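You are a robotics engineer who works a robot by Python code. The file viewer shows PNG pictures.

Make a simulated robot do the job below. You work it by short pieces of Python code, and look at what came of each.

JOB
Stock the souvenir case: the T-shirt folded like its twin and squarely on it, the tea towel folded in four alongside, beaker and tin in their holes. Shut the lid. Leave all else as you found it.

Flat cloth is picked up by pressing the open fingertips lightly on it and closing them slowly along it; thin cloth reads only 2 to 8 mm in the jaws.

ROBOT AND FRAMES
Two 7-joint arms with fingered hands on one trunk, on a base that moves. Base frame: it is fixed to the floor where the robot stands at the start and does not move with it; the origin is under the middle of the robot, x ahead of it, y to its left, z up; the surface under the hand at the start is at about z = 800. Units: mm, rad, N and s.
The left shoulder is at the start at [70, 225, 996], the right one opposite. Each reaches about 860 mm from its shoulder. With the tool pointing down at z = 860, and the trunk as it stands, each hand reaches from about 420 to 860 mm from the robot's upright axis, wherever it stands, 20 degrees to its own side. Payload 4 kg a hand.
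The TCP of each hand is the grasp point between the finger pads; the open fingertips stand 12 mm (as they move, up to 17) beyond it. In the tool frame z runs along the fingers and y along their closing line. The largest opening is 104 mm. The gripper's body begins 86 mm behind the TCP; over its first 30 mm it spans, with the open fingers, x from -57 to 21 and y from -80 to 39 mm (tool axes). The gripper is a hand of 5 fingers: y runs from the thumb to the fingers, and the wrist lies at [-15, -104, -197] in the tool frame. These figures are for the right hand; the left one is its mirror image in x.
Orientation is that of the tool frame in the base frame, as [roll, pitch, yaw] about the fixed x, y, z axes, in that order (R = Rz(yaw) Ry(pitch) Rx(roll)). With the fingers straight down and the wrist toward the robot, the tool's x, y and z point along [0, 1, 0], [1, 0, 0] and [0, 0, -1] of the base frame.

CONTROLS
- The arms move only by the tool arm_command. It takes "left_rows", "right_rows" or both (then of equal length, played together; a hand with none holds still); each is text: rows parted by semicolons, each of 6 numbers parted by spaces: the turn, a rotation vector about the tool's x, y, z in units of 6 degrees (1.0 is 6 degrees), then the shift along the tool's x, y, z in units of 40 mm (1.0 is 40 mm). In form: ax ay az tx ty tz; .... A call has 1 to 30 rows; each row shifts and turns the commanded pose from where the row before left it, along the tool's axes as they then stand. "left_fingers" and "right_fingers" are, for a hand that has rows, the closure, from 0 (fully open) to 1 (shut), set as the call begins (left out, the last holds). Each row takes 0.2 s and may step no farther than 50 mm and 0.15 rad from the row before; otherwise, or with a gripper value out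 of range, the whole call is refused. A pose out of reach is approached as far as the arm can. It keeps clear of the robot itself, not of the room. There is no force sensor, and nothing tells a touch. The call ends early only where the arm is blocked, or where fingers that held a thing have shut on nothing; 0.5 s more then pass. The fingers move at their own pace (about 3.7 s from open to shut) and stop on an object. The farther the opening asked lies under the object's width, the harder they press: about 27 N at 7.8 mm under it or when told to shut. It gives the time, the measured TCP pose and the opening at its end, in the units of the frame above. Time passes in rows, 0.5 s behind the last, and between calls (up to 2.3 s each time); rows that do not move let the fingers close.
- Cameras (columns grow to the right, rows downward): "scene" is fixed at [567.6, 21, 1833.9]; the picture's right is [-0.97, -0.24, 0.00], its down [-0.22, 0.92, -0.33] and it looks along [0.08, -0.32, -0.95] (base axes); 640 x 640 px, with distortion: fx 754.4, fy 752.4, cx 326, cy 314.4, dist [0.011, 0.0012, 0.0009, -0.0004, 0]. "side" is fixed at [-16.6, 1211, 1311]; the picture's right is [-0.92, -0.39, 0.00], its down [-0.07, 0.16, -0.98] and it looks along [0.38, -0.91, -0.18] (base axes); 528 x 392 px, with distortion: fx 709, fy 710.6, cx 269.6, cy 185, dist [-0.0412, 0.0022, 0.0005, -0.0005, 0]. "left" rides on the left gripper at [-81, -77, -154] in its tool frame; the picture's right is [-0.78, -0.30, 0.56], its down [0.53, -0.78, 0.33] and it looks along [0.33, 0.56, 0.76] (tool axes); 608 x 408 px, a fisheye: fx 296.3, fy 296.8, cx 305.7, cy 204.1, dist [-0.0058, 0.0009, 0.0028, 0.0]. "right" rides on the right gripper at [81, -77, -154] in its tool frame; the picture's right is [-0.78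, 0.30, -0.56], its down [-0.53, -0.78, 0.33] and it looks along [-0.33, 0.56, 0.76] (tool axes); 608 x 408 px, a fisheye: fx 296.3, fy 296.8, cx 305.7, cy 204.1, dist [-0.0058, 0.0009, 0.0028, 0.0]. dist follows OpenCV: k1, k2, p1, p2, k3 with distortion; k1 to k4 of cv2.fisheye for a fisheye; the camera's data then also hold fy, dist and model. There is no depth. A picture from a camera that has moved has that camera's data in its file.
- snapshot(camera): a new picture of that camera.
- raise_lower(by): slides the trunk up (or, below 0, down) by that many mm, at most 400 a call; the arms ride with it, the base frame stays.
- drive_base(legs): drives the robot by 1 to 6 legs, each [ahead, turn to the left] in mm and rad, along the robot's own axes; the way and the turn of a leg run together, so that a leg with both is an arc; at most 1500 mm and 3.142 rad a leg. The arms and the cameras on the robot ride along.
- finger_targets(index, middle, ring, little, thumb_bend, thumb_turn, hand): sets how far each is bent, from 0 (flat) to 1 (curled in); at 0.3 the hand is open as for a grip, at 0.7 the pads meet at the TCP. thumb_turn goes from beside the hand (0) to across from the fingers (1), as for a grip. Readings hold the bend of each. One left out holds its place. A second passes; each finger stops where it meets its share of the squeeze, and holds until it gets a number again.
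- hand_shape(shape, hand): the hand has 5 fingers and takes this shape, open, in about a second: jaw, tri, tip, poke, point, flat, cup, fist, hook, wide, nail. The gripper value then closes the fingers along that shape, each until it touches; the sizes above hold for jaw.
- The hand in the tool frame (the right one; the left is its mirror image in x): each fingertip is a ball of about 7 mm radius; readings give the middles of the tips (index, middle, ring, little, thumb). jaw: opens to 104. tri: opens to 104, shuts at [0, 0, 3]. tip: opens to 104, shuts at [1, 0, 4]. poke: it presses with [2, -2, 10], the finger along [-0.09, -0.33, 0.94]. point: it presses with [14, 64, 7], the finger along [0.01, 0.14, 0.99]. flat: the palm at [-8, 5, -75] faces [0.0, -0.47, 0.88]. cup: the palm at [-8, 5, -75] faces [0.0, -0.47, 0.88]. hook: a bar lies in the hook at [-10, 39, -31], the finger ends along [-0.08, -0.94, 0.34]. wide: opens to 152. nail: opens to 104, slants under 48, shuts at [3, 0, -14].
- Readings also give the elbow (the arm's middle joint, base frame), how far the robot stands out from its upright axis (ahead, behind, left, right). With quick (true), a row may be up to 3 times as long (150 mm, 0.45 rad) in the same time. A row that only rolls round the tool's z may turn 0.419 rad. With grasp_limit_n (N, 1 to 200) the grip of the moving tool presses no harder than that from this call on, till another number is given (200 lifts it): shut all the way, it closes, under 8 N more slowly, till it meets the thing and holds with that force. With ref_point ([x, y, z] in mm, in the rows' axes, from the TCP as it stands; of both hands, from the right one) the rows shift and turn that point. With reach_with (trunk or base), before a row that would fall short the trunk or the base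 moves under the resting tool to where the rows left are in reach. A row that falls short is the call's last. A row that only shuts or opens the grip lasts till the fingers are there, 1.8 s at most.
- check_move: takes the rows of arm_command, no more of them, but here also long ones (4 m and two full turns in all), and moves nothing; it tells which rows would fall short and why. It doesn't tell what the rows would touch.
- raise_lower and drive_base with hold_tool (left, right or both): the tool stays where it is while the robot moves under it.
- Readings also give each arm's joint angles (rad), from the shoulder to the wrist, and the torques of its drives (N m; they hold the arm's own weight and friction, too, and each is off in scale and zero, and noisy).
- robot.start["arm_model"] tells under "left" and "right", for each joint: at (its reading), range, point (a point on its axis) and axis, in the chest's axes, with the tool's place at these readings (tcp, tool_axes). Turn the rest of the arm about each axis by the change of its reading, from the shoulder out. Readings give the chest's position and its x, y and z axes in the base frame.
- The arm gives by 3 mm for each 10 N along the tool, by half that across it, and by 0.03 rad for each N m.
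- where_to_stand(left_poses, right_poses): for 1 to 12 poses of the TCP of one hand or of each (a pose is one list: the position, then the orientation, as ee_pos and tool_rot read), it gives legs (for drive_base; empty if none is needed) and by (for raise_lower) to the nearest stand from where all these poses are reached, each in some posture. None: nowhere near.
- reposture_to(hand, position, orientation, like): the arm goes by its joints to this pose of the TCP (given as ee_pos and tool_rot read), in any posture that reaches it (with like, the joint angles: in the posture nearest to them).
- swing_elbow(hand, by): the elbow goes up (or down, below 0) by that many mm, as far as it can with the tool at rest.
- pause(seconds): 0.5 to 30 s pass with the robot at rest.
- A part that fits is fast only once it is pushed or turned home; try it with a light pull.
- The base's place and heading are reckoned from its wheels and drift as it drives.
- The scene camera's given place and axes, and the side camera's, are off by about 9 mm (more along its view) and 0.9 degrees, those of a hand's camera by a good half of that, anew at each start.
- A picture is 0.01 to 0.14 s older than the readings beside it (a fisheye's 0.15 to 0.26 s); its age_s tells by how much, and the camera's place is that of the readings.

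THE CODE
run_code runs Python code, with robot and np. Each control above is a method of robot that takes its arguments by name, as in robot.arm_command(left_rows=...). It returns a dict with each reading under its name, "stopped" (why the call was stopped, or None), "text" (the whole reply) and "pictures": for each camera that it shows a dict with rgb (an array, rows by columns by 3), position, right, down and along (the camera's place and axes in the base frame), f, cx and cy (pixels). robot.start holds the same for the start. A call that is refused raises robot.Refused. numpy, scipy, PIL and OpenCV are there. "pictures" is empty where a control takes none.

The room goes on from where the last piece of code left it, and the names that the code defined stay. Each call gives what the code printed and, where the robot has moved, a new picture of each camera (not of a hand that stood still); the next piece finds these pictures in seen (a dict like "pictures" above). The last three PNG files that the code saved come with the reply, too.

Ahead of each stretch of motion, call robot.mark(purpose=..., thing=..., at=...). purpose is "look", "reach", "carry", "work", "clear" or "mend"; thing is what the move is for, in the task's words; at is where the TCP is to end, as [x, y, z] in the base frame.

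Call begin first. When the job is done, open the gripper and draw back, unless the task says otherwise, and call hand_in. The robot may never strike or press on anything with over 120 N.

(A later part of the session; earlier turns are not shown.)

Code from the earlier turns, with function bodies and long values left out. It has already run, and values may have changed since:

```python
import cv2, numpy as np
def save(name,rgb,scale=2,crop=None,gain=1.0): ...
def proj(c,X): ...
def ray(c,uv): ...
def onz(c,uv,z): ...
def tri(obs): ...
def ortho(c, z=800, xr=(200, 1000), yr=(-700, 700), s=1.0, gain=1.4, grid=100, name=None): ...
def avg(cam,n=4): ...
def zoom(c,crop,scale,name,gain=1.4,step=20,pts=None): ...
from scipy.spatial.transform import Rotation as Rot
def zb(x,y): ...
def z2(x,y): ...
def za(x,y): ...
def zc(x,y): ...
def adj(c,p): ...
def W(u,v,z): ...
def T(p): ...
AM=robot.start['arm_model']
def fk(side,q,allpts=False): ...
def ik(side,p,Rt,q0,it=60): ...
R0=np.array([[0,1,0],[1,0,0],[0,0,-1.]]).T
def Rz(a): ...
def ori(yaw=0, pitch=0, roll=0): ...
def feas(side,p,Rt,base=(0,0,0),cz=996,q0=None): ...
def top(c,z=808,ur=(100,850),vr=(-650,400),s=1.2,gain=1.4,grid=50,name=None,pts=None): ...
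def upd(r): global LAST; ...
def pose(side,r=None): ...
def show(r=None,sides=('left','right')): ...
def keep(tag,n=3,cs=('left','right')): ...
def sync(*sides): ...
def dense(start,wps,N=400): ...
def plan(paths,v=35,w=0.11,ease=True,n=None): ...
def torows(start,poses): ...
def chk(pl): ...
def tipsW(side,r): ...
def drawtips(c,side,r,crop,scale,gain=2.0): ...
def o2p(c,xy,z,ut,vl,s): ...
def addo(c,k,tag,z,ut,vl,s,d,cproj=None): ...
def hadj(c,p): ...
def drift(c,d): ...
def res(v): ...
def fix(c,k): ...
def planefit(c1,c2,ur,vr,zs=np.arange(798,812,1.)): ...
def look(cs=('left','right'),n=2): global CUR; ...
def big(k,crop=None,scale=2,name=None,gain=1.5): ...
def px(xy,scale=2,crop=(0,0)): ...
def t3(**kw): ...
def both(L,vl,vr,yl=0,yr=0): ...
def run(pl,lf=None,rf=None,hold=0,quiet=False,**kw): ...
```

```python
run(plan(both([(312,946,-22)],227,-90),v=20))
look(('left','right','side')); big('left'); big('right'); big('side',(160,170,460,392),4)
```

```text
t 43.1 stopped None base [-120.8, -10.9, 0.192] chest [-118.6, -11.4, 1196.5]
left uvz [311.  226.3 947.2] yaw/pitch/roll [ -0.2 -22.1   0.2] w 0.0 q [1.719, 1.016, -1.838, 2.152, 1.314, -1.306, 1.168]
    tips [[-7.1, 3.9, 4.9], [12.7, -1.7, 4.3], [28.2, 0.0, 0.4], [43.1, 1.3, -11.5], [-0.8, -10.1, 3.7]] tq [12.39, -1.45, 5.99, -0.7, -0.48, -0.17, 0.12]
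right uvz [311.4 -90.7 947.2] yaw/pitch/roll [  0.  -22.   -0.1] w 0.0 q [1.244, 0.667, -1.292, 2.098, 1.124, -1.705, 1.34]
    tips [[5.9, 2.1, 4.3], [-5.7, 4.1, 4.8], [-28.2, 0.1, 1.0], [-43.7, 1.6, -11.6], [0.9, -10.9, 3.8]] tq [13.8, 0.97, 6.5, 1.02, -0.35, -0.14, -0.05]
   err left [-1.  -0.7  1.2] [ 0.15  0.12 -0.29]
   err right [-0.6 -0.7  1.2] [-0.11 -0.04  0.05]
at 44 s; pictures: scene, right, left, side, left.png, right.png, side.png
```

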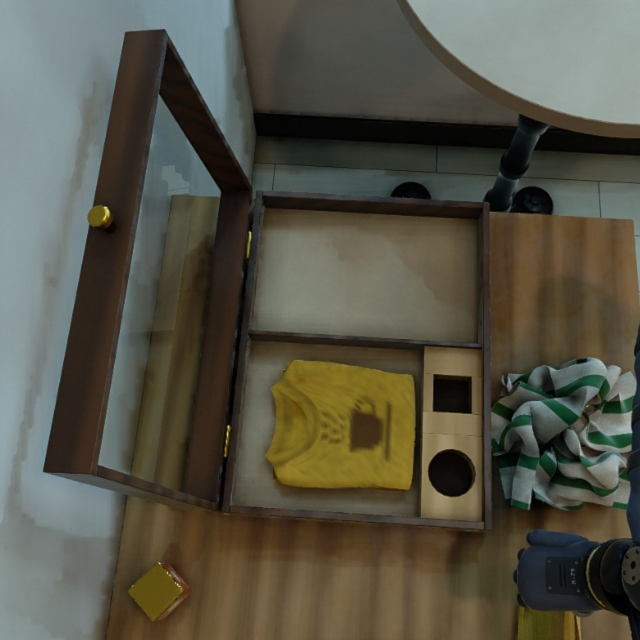

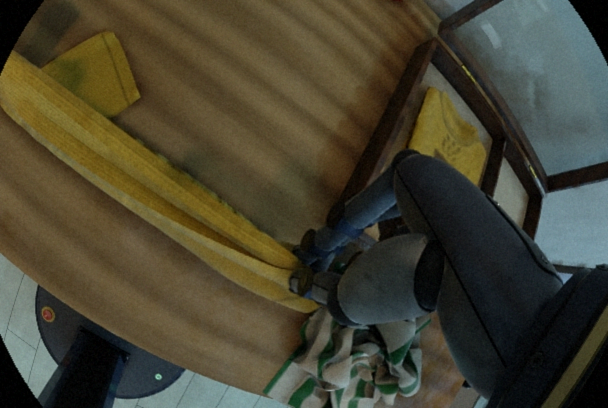

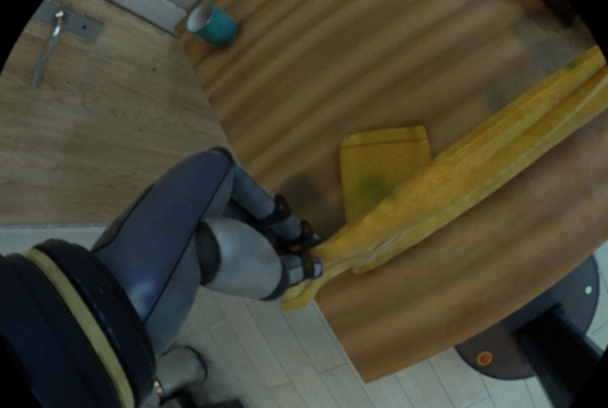

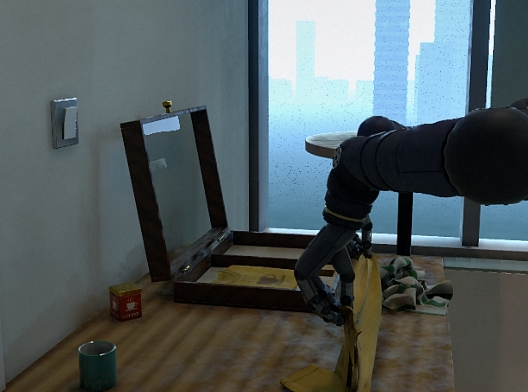

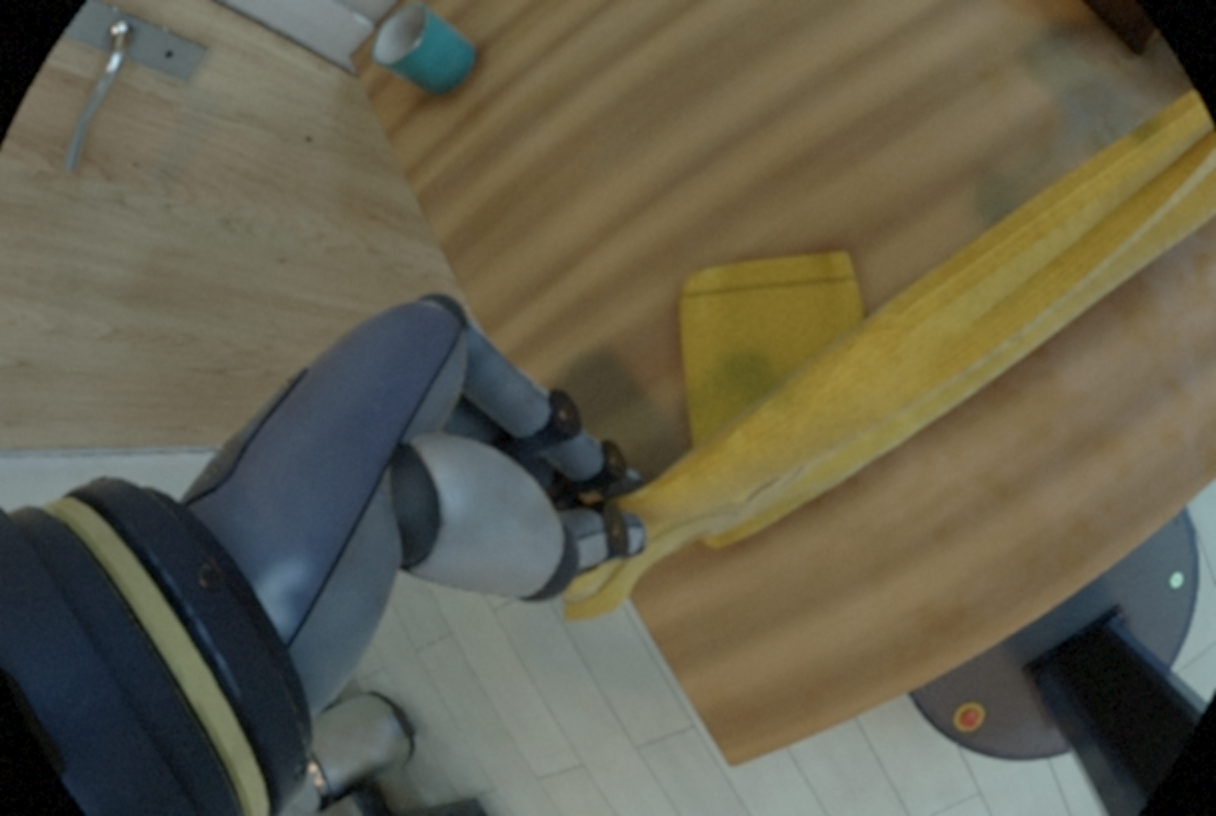

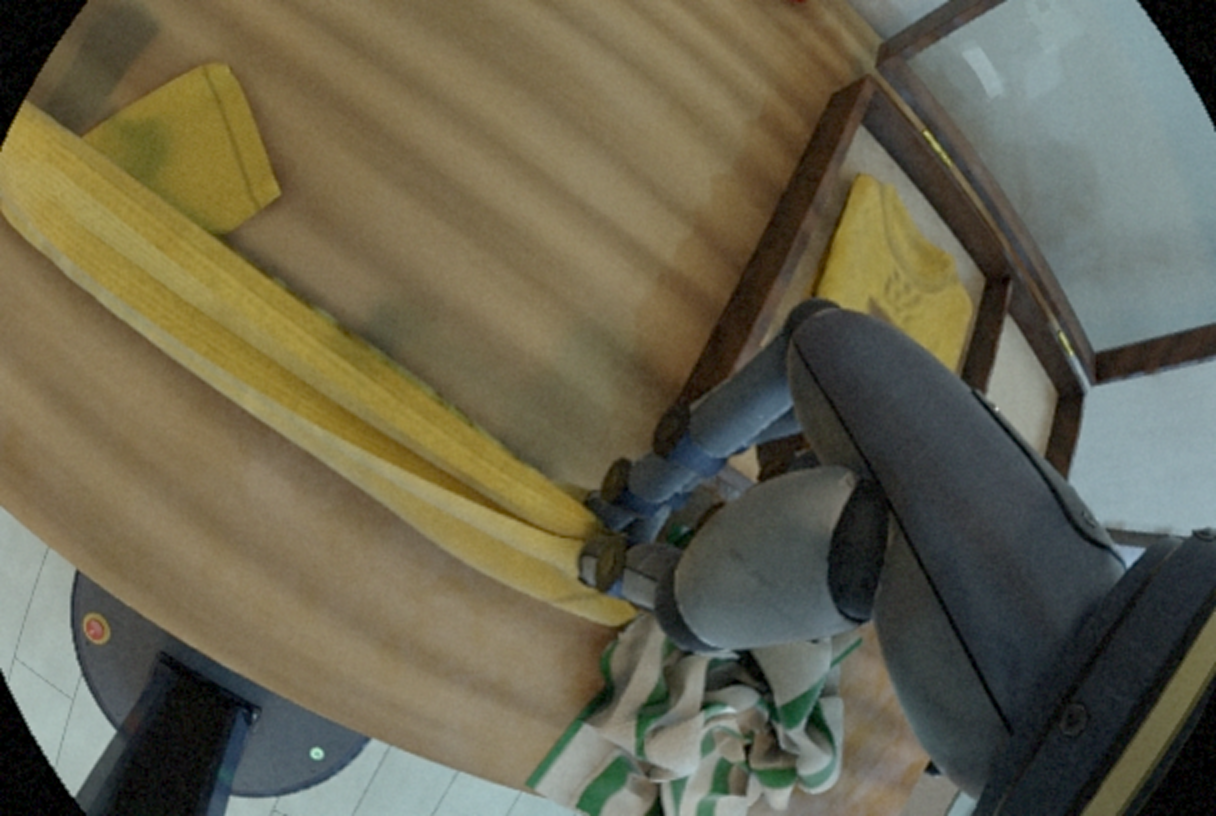

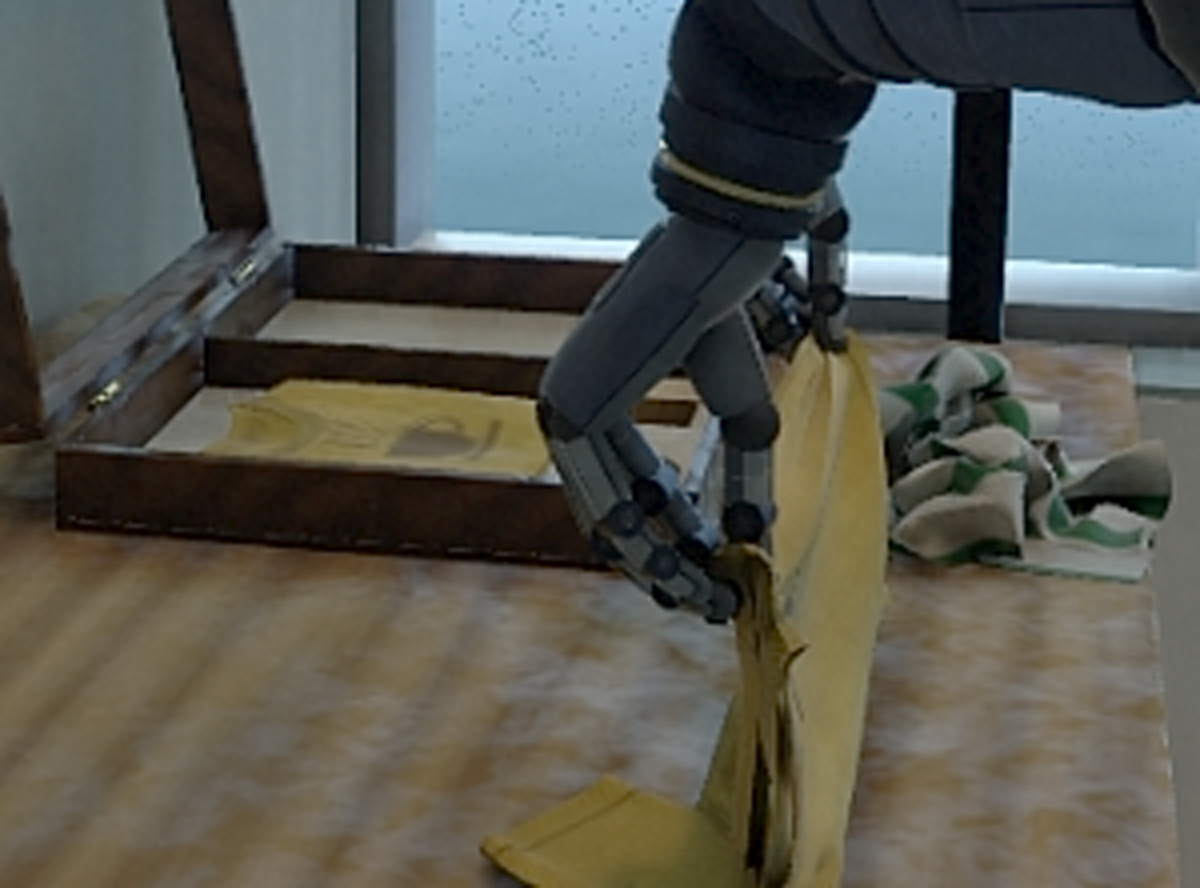

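```python
run(plan(both([(348,924,-26),(388,888,-30)],227,-90),v=16))
look(('left','right','side')); big('left'); big('right'); big('side',(160,170,460,392),4)
```

```text
t 45.8 stopped None base [-120.8, -10.9, 0.192] chest [-118.6, -11.4, 1196.5]
left uvz [387.1 225.9 888.5] yaw/pitch/roll [ -0.3 -30.1   0.1] w 0.0 q [1.571, 0.803, -1.831, 1.695, 1.44, -1.239, 0.915]
    tips [[-7.1, 3.9, 4.9], [12.9, -0.5, 3.1], [28.2, 0.0, 0.4], [43.1, 1.3, -11.5], [-1.1, -9.4, 4.4]] tq [15.67, 0.11, 5.5, -0.19, -0.32, 0.05, 0.13]
right uvz [387.1 -90.4 889.2] yaw/pitch/roll [  0.1 -30.   -0.1] w 0.0 q [1.199, 0.541, -1.318, 1.651, 1.152, -1.588, 1.056]
    tips [[5.9, 2.1, 4.3], [-5.7, 4.1, 4.8], [-28.2, 0.1, 1.0], [-43.7, 1.6, -11.6], [0.9, -10.9, 3.8]] tq [15.62, 1.0, 6.86, 1.55, -0.32, 0.07, -0.11]
   err left [-0.9 -1.1  0.5] [ 0.09  0.13 -0.35]
   err right [-0.9 -0.4  1.2] [-0.06 -0.01  0.17]
at 47 s; pictures: scene, right, left, side, left.png, right.png, side.png
```

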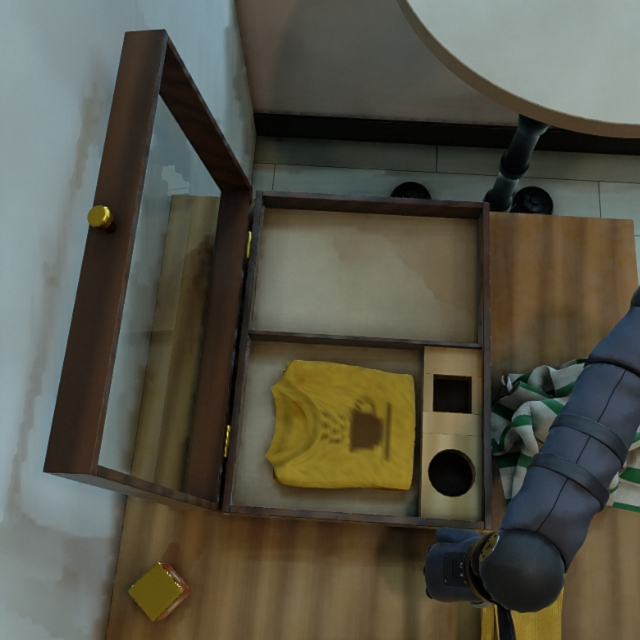

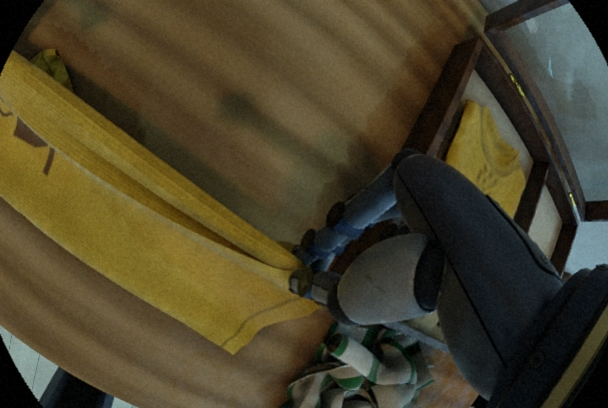

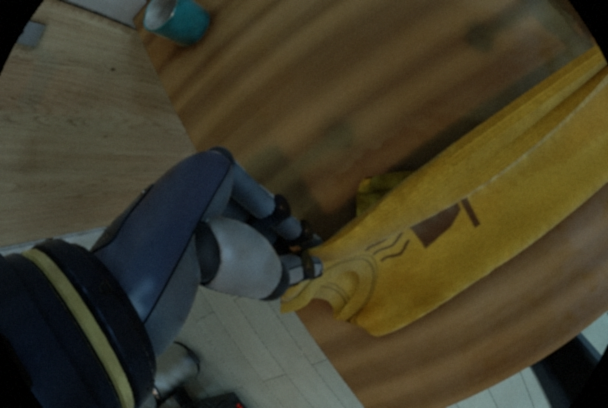

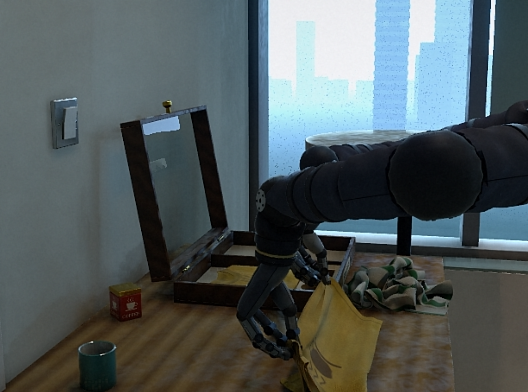

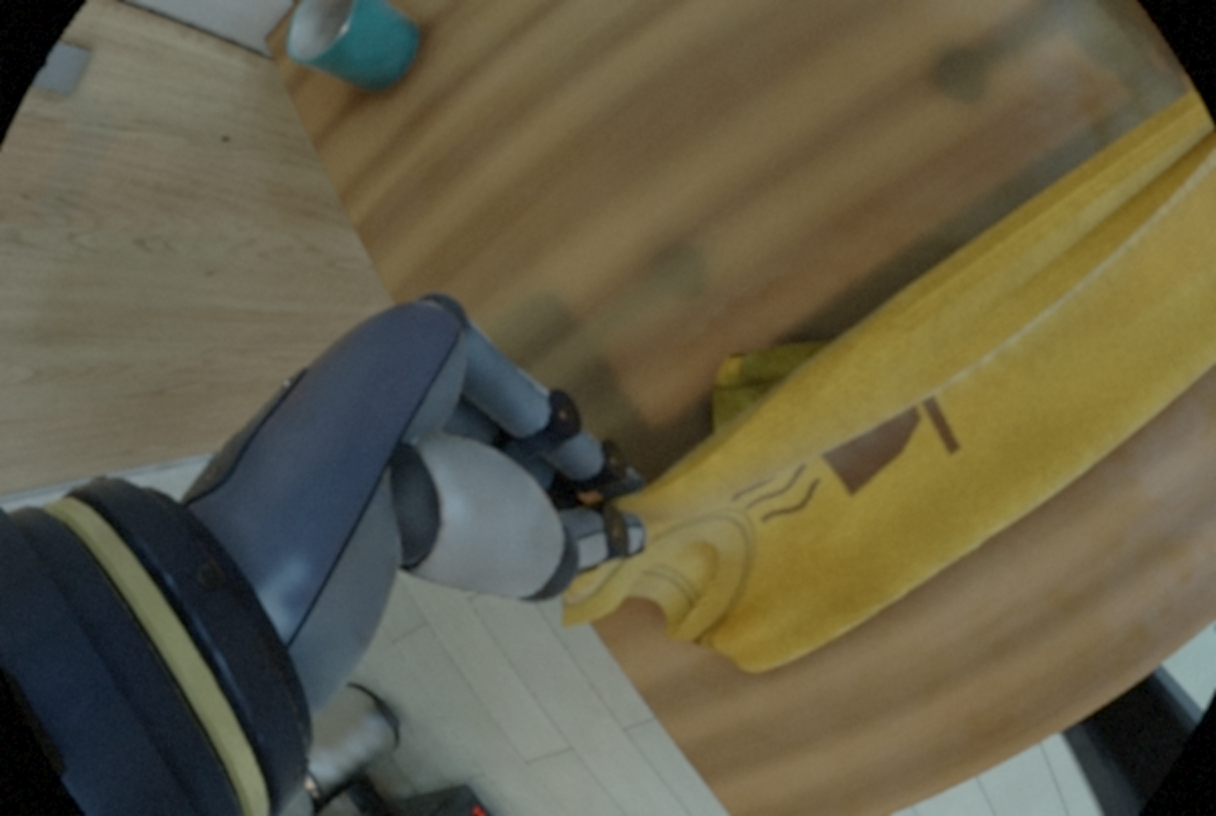

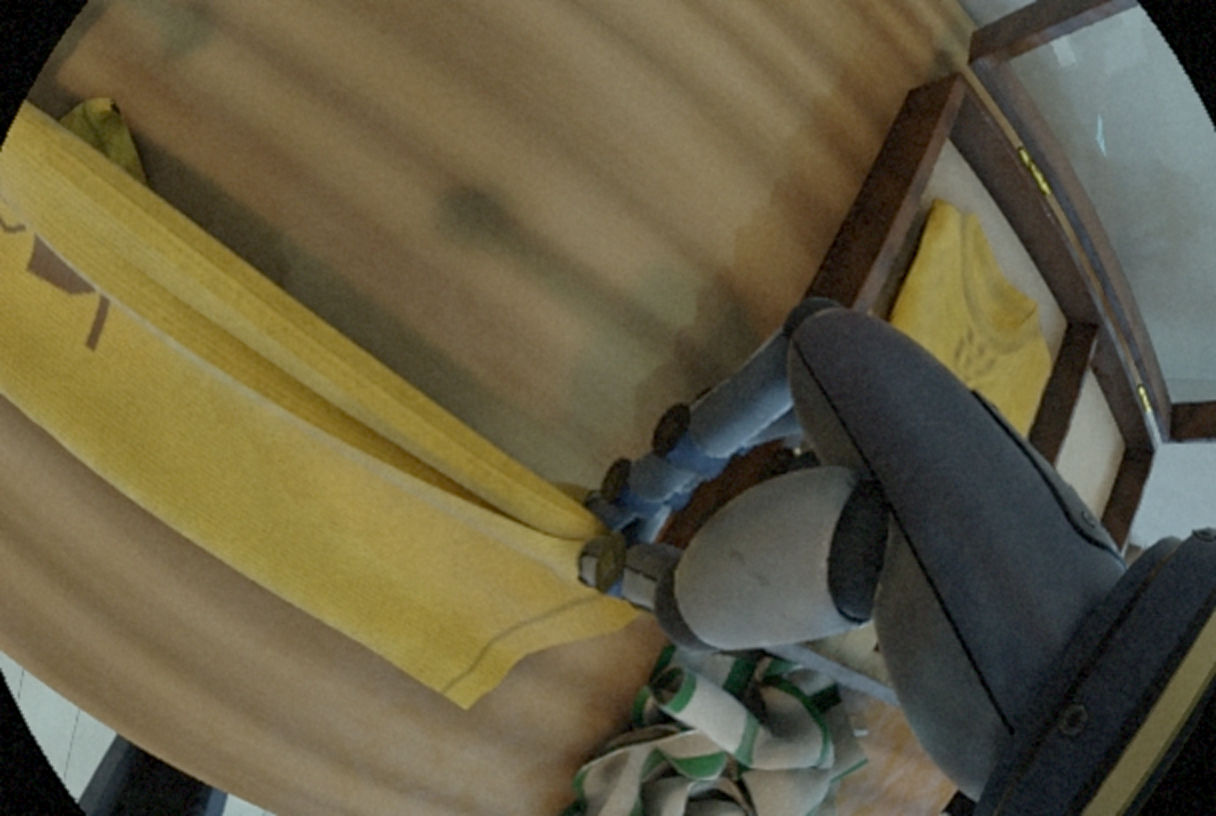

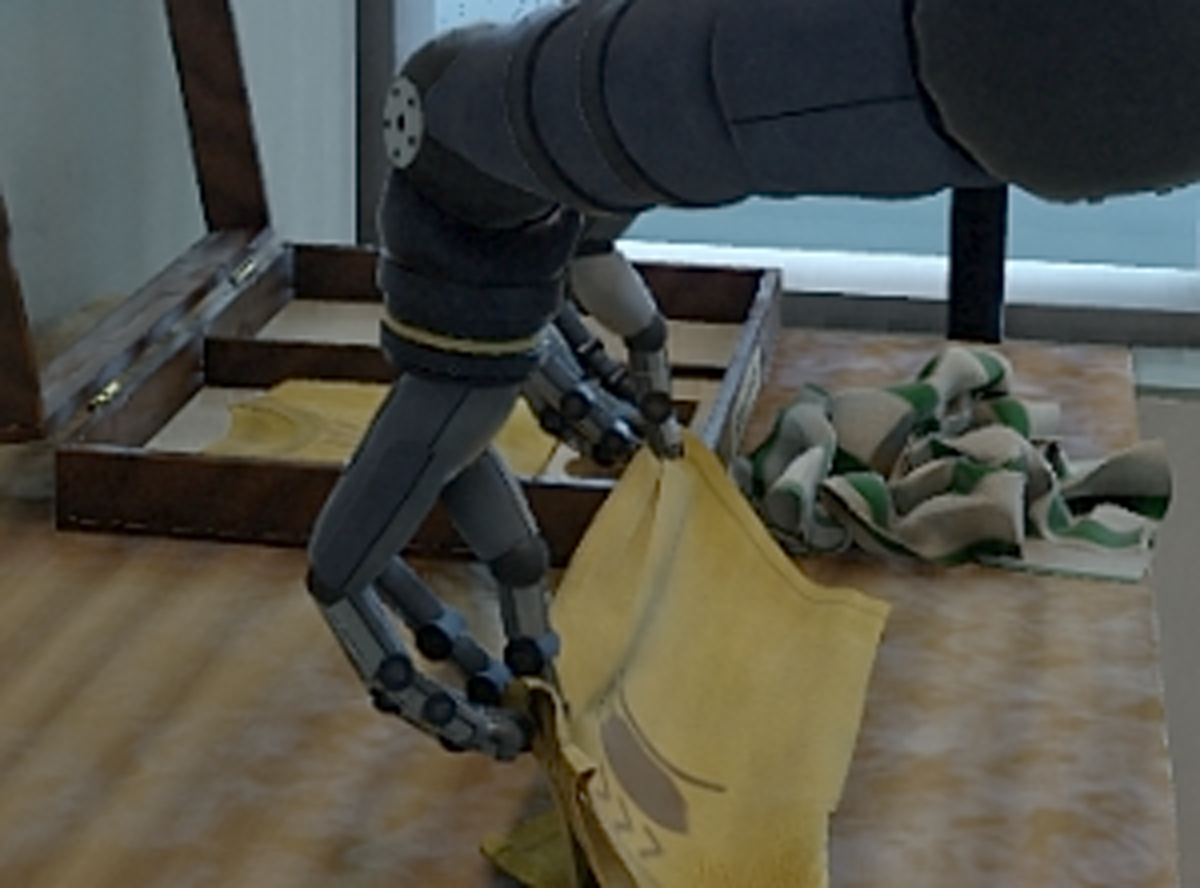

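```python
run(plan(both([(410,858,-33),(422,838,-35),(426,826,-35)],226.5,-89.5),v=12))
look(); big('left',name='l0.png'); big('right',name='r0.png')
```

```text
t 51.5 stopped None base [-120.8, -10.9, 0.192] chest [-118.4, -11.3, 1197.5]
left uvz [425.1 226.2 826.6] yaw/pitch/roll [ -0.1 -34.7   0.1] w 0.0 q [1.445, 0.641, -1.841, 1.36, 1.511, -1.183, 0.738]
    tips [[-7.1, 3.9, 4.9], [12.9, -0.5, 3.1], [28.2, 0.0, 0.4], [43.1, 1.3, -11.5], [-1.1, -9.4, 4.4]] tq [17.1, 0.34, 5.0, -1.02, -0.25, 0.03, 0.01]
right uvz [425.8 -89.1 827. ] yaw/pitch/roll [  0.2 -35.    0.1] w 0.0 q [1.143, 0.412, -1.339, 1.3, 1.155, -1.492, 0.86]
    tips [[5.9, 2.1, 4.3], [-5.7, 4.1, 4.8], [-28.2, 0.1, 1.0], [-43.7, 1.6, -11.6], [0.9, -10.9, 3.8]] tq [17.14, 1.04, 6.33, 2.45, -0.22, 0.02, -0.04]
   err left [-0.9 -0.3  0.6] [ 0.11 -0.29 -0.18]
   err right [-0.2  0.4  1. ] [ 0.06 -0.    0.17]
at 52 s; pictures: scene, right, left, side, l0.png, r0.png
```

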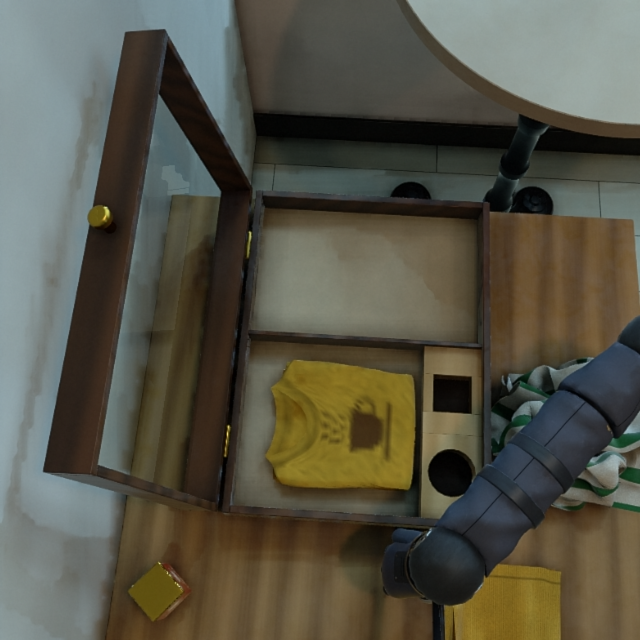

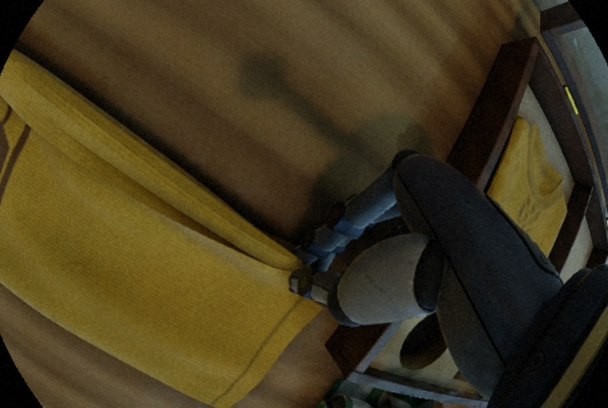

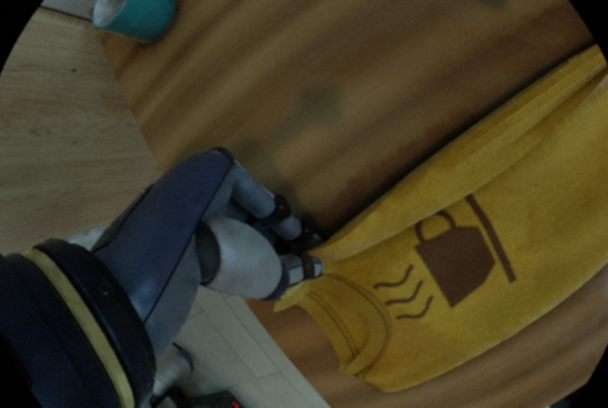

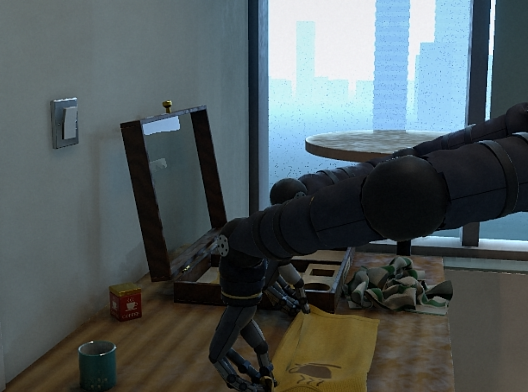

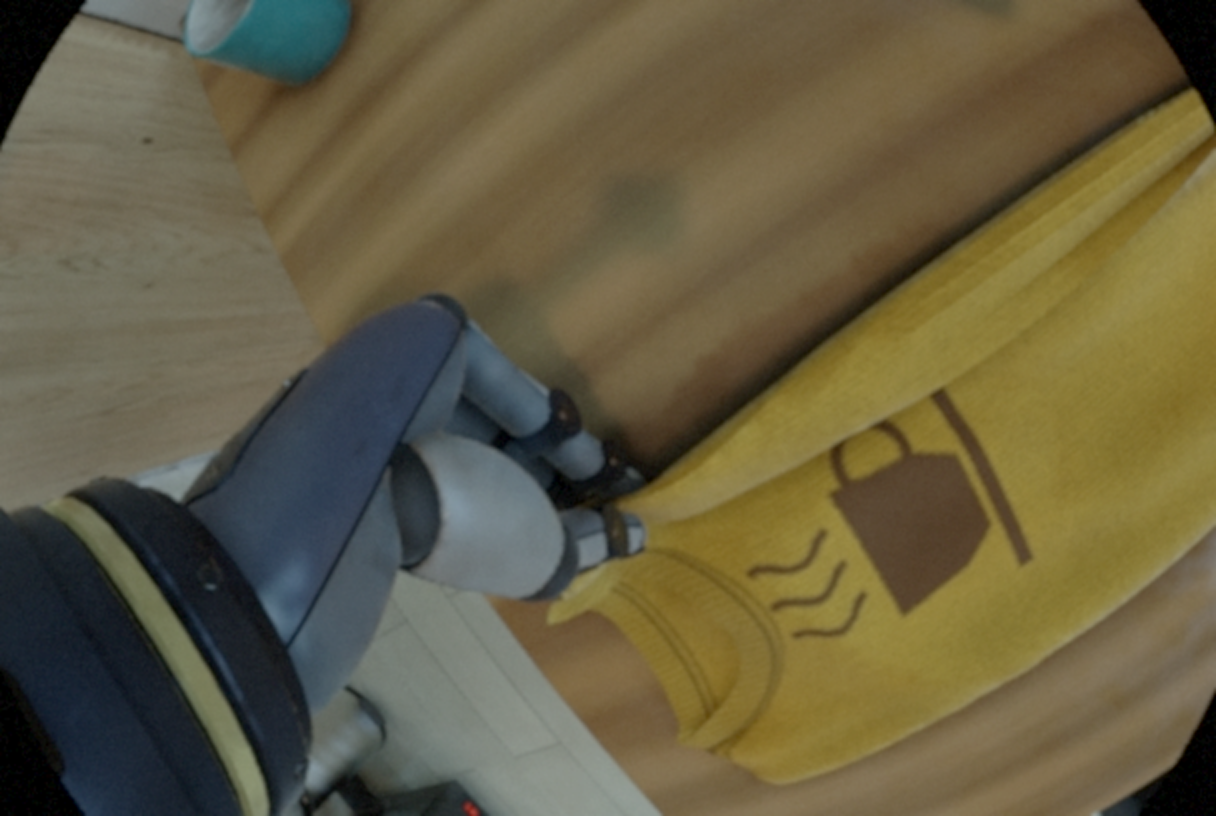

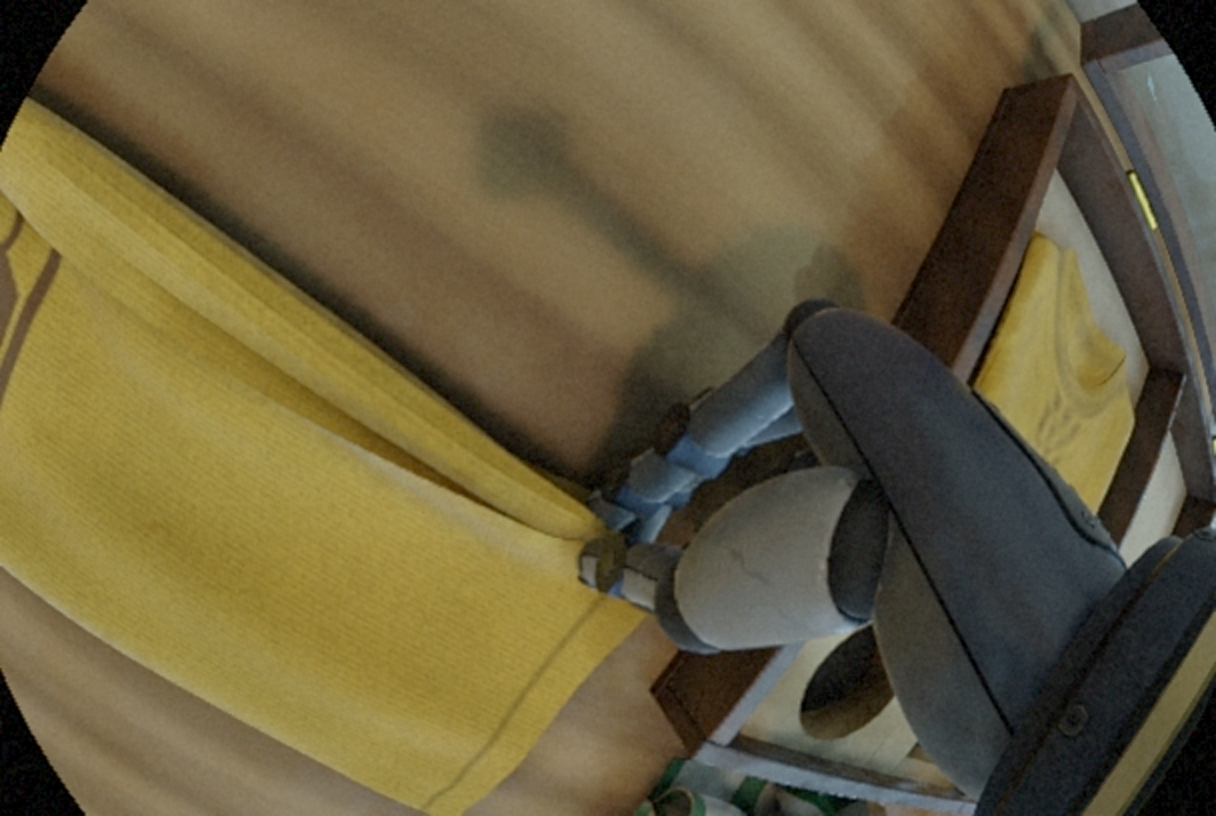

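```python
robot.mark(purpose='clear',thing='T-shirt',at=list(W(450,226,900)))
run(plan(both([(436,836,-35)],226.5,-89.5),n=7,ease=False),lf=0.55,rf=0.55,quiet=True)
run(plan(both([(458,848,-32),(455,890,-20),(410,945,-5)],226,-89),v=22))
look(('left','right','side','scene')); 
top(CUR['left'],808,(220,520),(-150,350),2.6,grid=20,name='a.png')
top(CUR['right'],808,(220,520),(-170,330),2.6,grid=20,name='b.png'); big('side',(160,250,460,392),4)
```

```text
t 56.0 stopped None base [-120.8, -10.8, 0.192] chest [-119.0, -11.4, 1197.6]
left uvz [409.  225.7 946.8] yaw/pitch/roll [ 0.1 -4.7  0.3] w 48.0 q [1.681, 0.949, -1.855, 2.021, 1.0, -1.136, 1.234]
    tips [[-6.5, 30.8, 3.9], [10.7, 31.2, 2.9], [27.8, 30.5, 0.3], [43.2, 32.9, -11.9], [0.0, -31.7, 2.1]] tq [13.9, -1.08, 5.98, -0.93, -0.49, 0.1, 0.02]
right uvz [408.6 -89.3 946.5] yaw/pitch/roll [ 0.1 -4.9  0.2] w 47.0 q [1.25, 0.644, -1.335, 1.97, 0.815, -1.532, 1.26]
    tips [[6.3, 31.1, 3.8], [-11.5, 31.0, 3.7], [-27.8, 31.2, -0.3], [-43.5, 32.8, -12.8], [0.3, -30.9, 2.5]] tq [15.09, 0.53, 7.35, 1.27, -0.57, 0.16, -0.06]
   err left [-1.  -0.3  1.8] [ 0.34 -0.27  0.05]
   err right [-1.4 -0.3  1.5] [ 0.19 -0.06  0.11]
at 56 s; pictures: scene, right, left, side, a.png, b.png, side.png
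```

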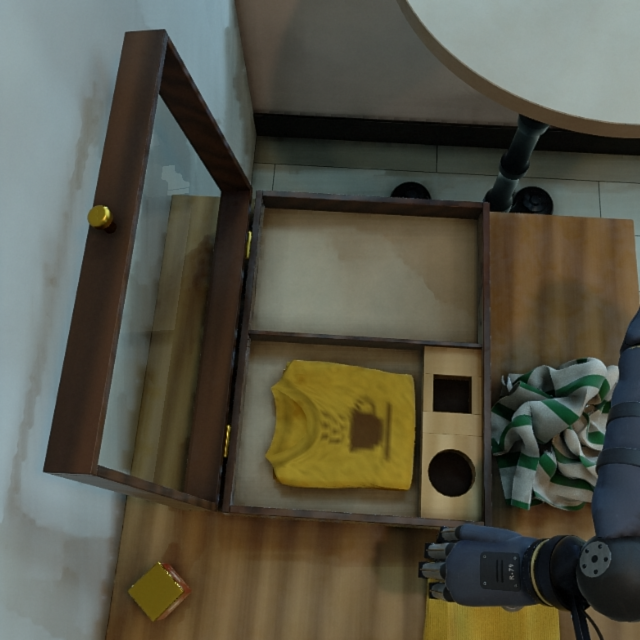

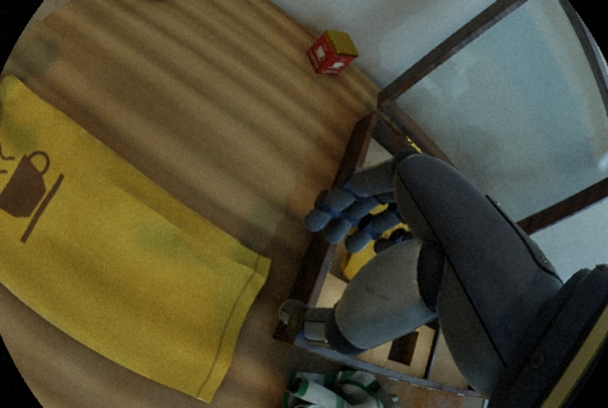

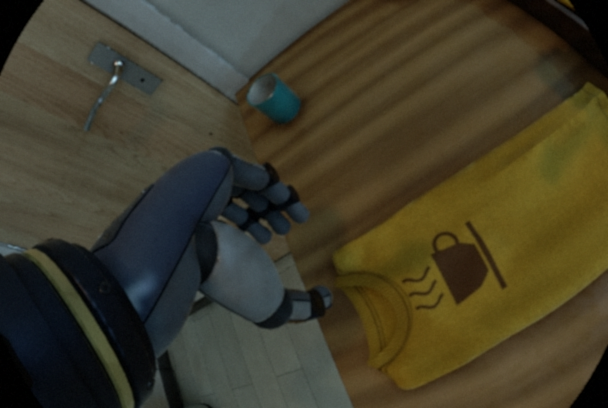

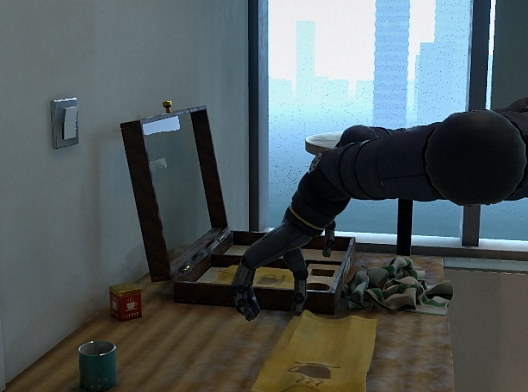

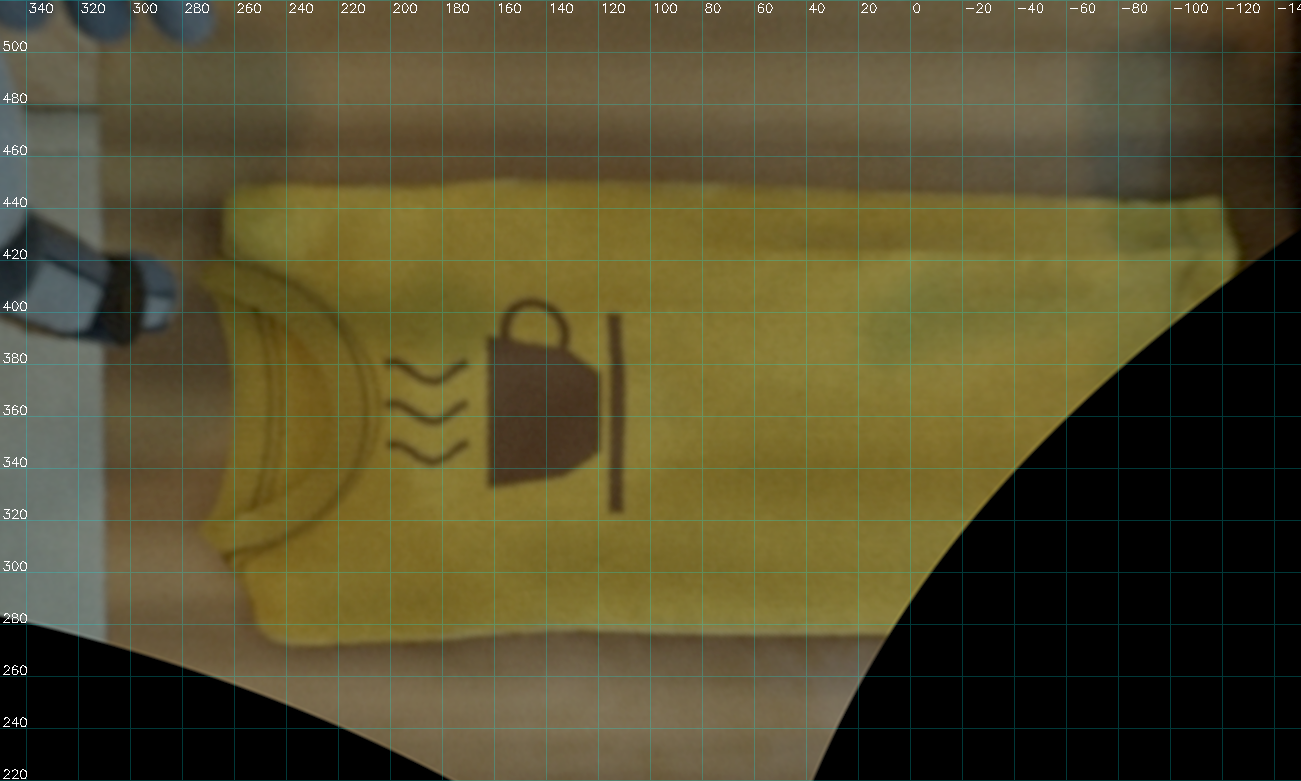

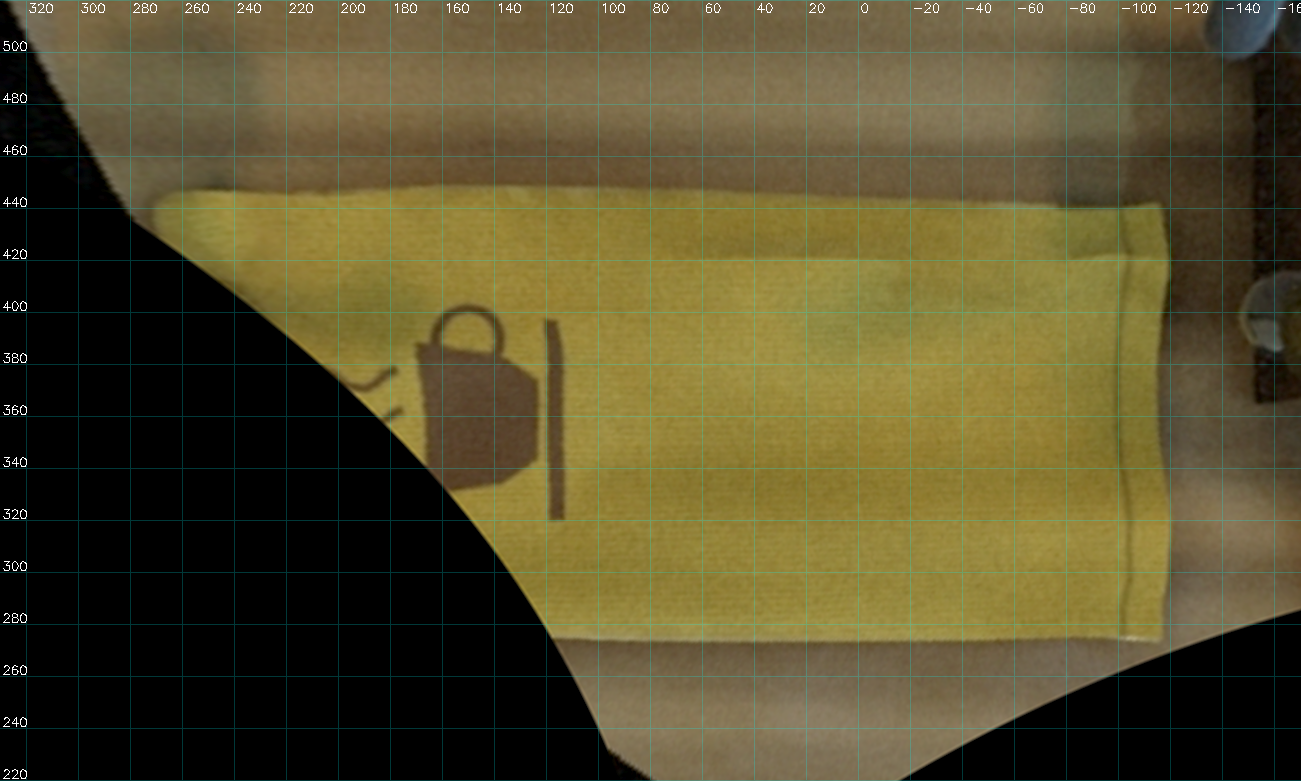

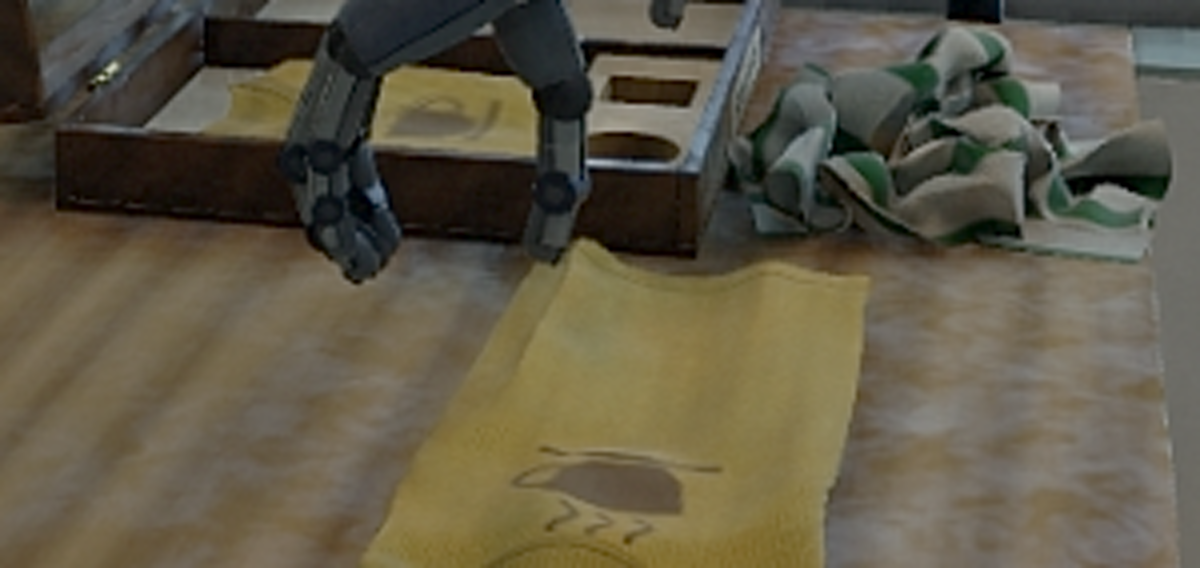

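```python
def B(u,v,h): p=W(u,v,0); return (p[0],p[1],10.5+h)
def pair(cu,cv,z,yaw,pitch=0,d=128,toe=15,roll=10):
    ax=np.array([-np.sin(np.radians(yaw)),np.cos(np.radians(yaw))])
    Rg=Rz(10.5+yaw)@Rot.from_euler('y',-pitch,degrees=True).as_matrix()
    out={}
    for s_,sg in (('left',1),('right',-1)):
        c=np.array([cu,cv])+sg*ax*d/2
        out[s_]=(W(c[0],c[1],z),Rg@Rz(-sg*toe)@Rot.from_euler('x',-sg*roll,degrees=True).as_matrix()@R0)
    return out
def marg(prs,base,cz):
    q={s_:LAST[s_+'_joint angles'] for s_ in ('left','right')}; o=[]
    for pr in prs:
        for s_ in pr:
            qq,e,m,pts=feas(s_,*pr[s_],base,cz,q[s_]); q[s_]=qq; o.append(m if e<2 else -e/100)
    return np.array(o)
pick=[pair(361,74,816,90),pair(361,120,900,90),pair(361,150,1035,90)]
place=[pair(680,-279,1035,0,15),pair(580,-279,930,0,28),pair(487,-279,858,0,35)]
for bu in (-120,-70,-20):
  for bv in (11,-80,-170):
    for cz in (1100,1200):
        bp=max([(marg(pick,B(bu,bv,h),cz).min(),h) for h in (0,15,30,45)])
        bq=max([(marg(place,B(bu,bv,h),cz).min(),h) for h in (0,-15,-30)])
        print(bu,bv,cz,'pick %.2f h%d'%bp,'place %.2f h%d'%bq)
```

```text
-120 11 1100 pick 0.05 h30 place -0.87 h-15
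-120 11 1200 pick 0.09 h30 place -1.98 h-30
-120 -80 1100 pick 0.25 h30 place -0.59 h-15
-120 -80 1200 pick 0.18 h30 place -0.54 h-15
-120 -170 1100 pick 0.31 h30 place 0.29 h0
-120 -170 1200 pick 0.30 h45 place 0.35 h0
-70 11 1100 pick 0.05 h30 place -0.05 h-15
-70 11 1200 pick 0.04 h30 place 0.35 h-15
-70 -80 1100 pick 0.11 h45 place 0.51 h-15
-70 -80 1200 pick 0.13 h45 place 0.62 h-15
-70 -170 1100 pick 0.31 h45 place 0.34 h0
-70 -170 1200 pick 0.25 h45 place 0.54 h0
-20 11 1100 pick -0.26 h30 place 0.36 h-15
-20 11 1200 pick -0.13 h30 place 0.52 h-15
-20 -80 1100 pick 0.14 h45 place 0.35 h-15
-20 -80 1200 pick 0.08 h45 place 0.54 h-15
-20 -170 1100 pick 0.28 h45 place 0.20 h-15
-20 -170 1200 pick 0.19 h45 place 0.41 h-15
at 56 s; pictures: none, as the robot has not moved
```

```python
def pair2(cu,cv,z,yaw,pitch=0,d=128,yl=-15,yr=15,rl=-10,rr=10):
    ax=np.array([-np.sin(np.radians(yaw)),np.cos(np.radians(yaw))])
    Rg=Rz(10.5+yaw)@Rot.from_euler('y',-pitch,degrees=True).as_matrix()
    out={}
    for s_,sg,y_,r_ in (('left',1,yl,rl),('right',-1,yr,rr)):
        c=np.array([cu,cv])+sg*ax*d/2
        out[s_]=(W(c[0],c[1],z),Rg@Rz(y_)@Rot.from_euler('x',r_,degrees=True).as_matrix()@R0)
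    return out
for kw in (dict(),dict(yl=-25,yr=0,rl=-5,rr=15),dict(yl=-25,yr=-10,rl=-10,rr=20)):
  for b in ((-120,11,0),(-120,11,20),(-70,11,0),(-70,11,20),(-70,11,35)):
    for cz in (1200,):
        prs=[pair2(361,74,816,90,**kw),pair2(361,110,900,90,**kw),pair2(361,110,1035,90,**kw)]
        print(kw,b,cz,marg(prs,B(*b),cz).round(2))
for s_ in ('left','right'):
    print(s_,feas(s_,*pair2(361,74,816,90)[s_],B(-120,11,20),1200,LAST[s_+'_joint angles'])[0].round(2))
print(np.array(AM['left']['range']).T)
```

```text
{} (-120, 11, 0) 1200 [-0.21  0.4  -0.44  0.37 -0.07  0.4 ]
{} (-120, 11, 20) 1200 [0.11 0.86 0.07 0.76 0.17 0.61]
{} (-70, 11, 0) 1200 [-0.99  0.55 -1.25  0.5  -0.08  0.51]
{} (-70, 11, 20) 1200 [ 0.01  0.97 -0.16  0.85  0.04  0.68]
{} (-70, 11, 35) 1200 [0.02 0.78 0.1  0.7  0.1  0.65]
{'yl': -25, 'yr': 0, 'rl': -5, 'rr': 15} (-120, 11, 0) 1200 [0.04 0.47 0.   0.44 0.15 0.47]
{'yl': -25, 'yr': 0, 'rl': -5, 'rr': 15} (-120, 11, 20) 1200 [0.18 0.97 0.26 0.86 0.31 0.69]
{'yl': -25, 'yr': 0, 'rl': -5, 'rr': 15} (-70, 11, 0) 1200 [-0.14  0.61 -0.33  0.56  0.03  0.57]
{'yl': -25, 'yr': 0, 'rl': -5, 'rr': 15} (-70, 11, 20) 1200 [0.13 0.96 0.1  0.89 0.24 0.76]
{'yl': -25, 'yr': 0, 'rl': -5, 'rr': 15} (-70, 11, 35) 1200 [0.08 0.74 0.11 0.65 0.12 0.59]
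{'yl': -25, 'yr': -10, 'rl': -10, 'rr': 20} (-120, 11, 0) 1200 [ 0.03  0.51 -0.08  0.48  0.05  0.51]
{'yl': -25, 'yr': -10, 'rl': -10, 'rr': 20} (-120, 11, 20) 1200 [0.15 1.03 0.2  0.92 0.27 0.74]
{'yl': -25, 'yr': -10, 'rl': -10, 'rr': 20} (-70, 11, 0) 1200 [-0.38  0.64 -0.66  0.59 -0.18  0.6 ]
{'yl': -25, 'yr': -10, 'rl': -10, 'rr': 20} (-70, 11, 20) 1200 [0.08 0.94 0.04 0.86 0.13 0.79]
{'yl': -25, 'yr': -10, 'rl': -10, 'rr': 20} (-70, 11, 35) 1200 [0.07 0.73 0.15 0.63 0.15 0.56]
left [ 1.23 -0.16 -1.88  1.58  0.86 -1.89  2.83]
right [ 1.05  0.62 -1.3   1.27  1.83 -1.14 -0.99]
[[-1.15192 -0.40143 -2.56563  0.03491 -2.86234 -2.00713 -3.00197]
 [ 2.96706  2.56563  2.56563  2.51327  2.86234  2.00713  3.00197]]
at 56 s; pictures: none, as the robot has not moved
```

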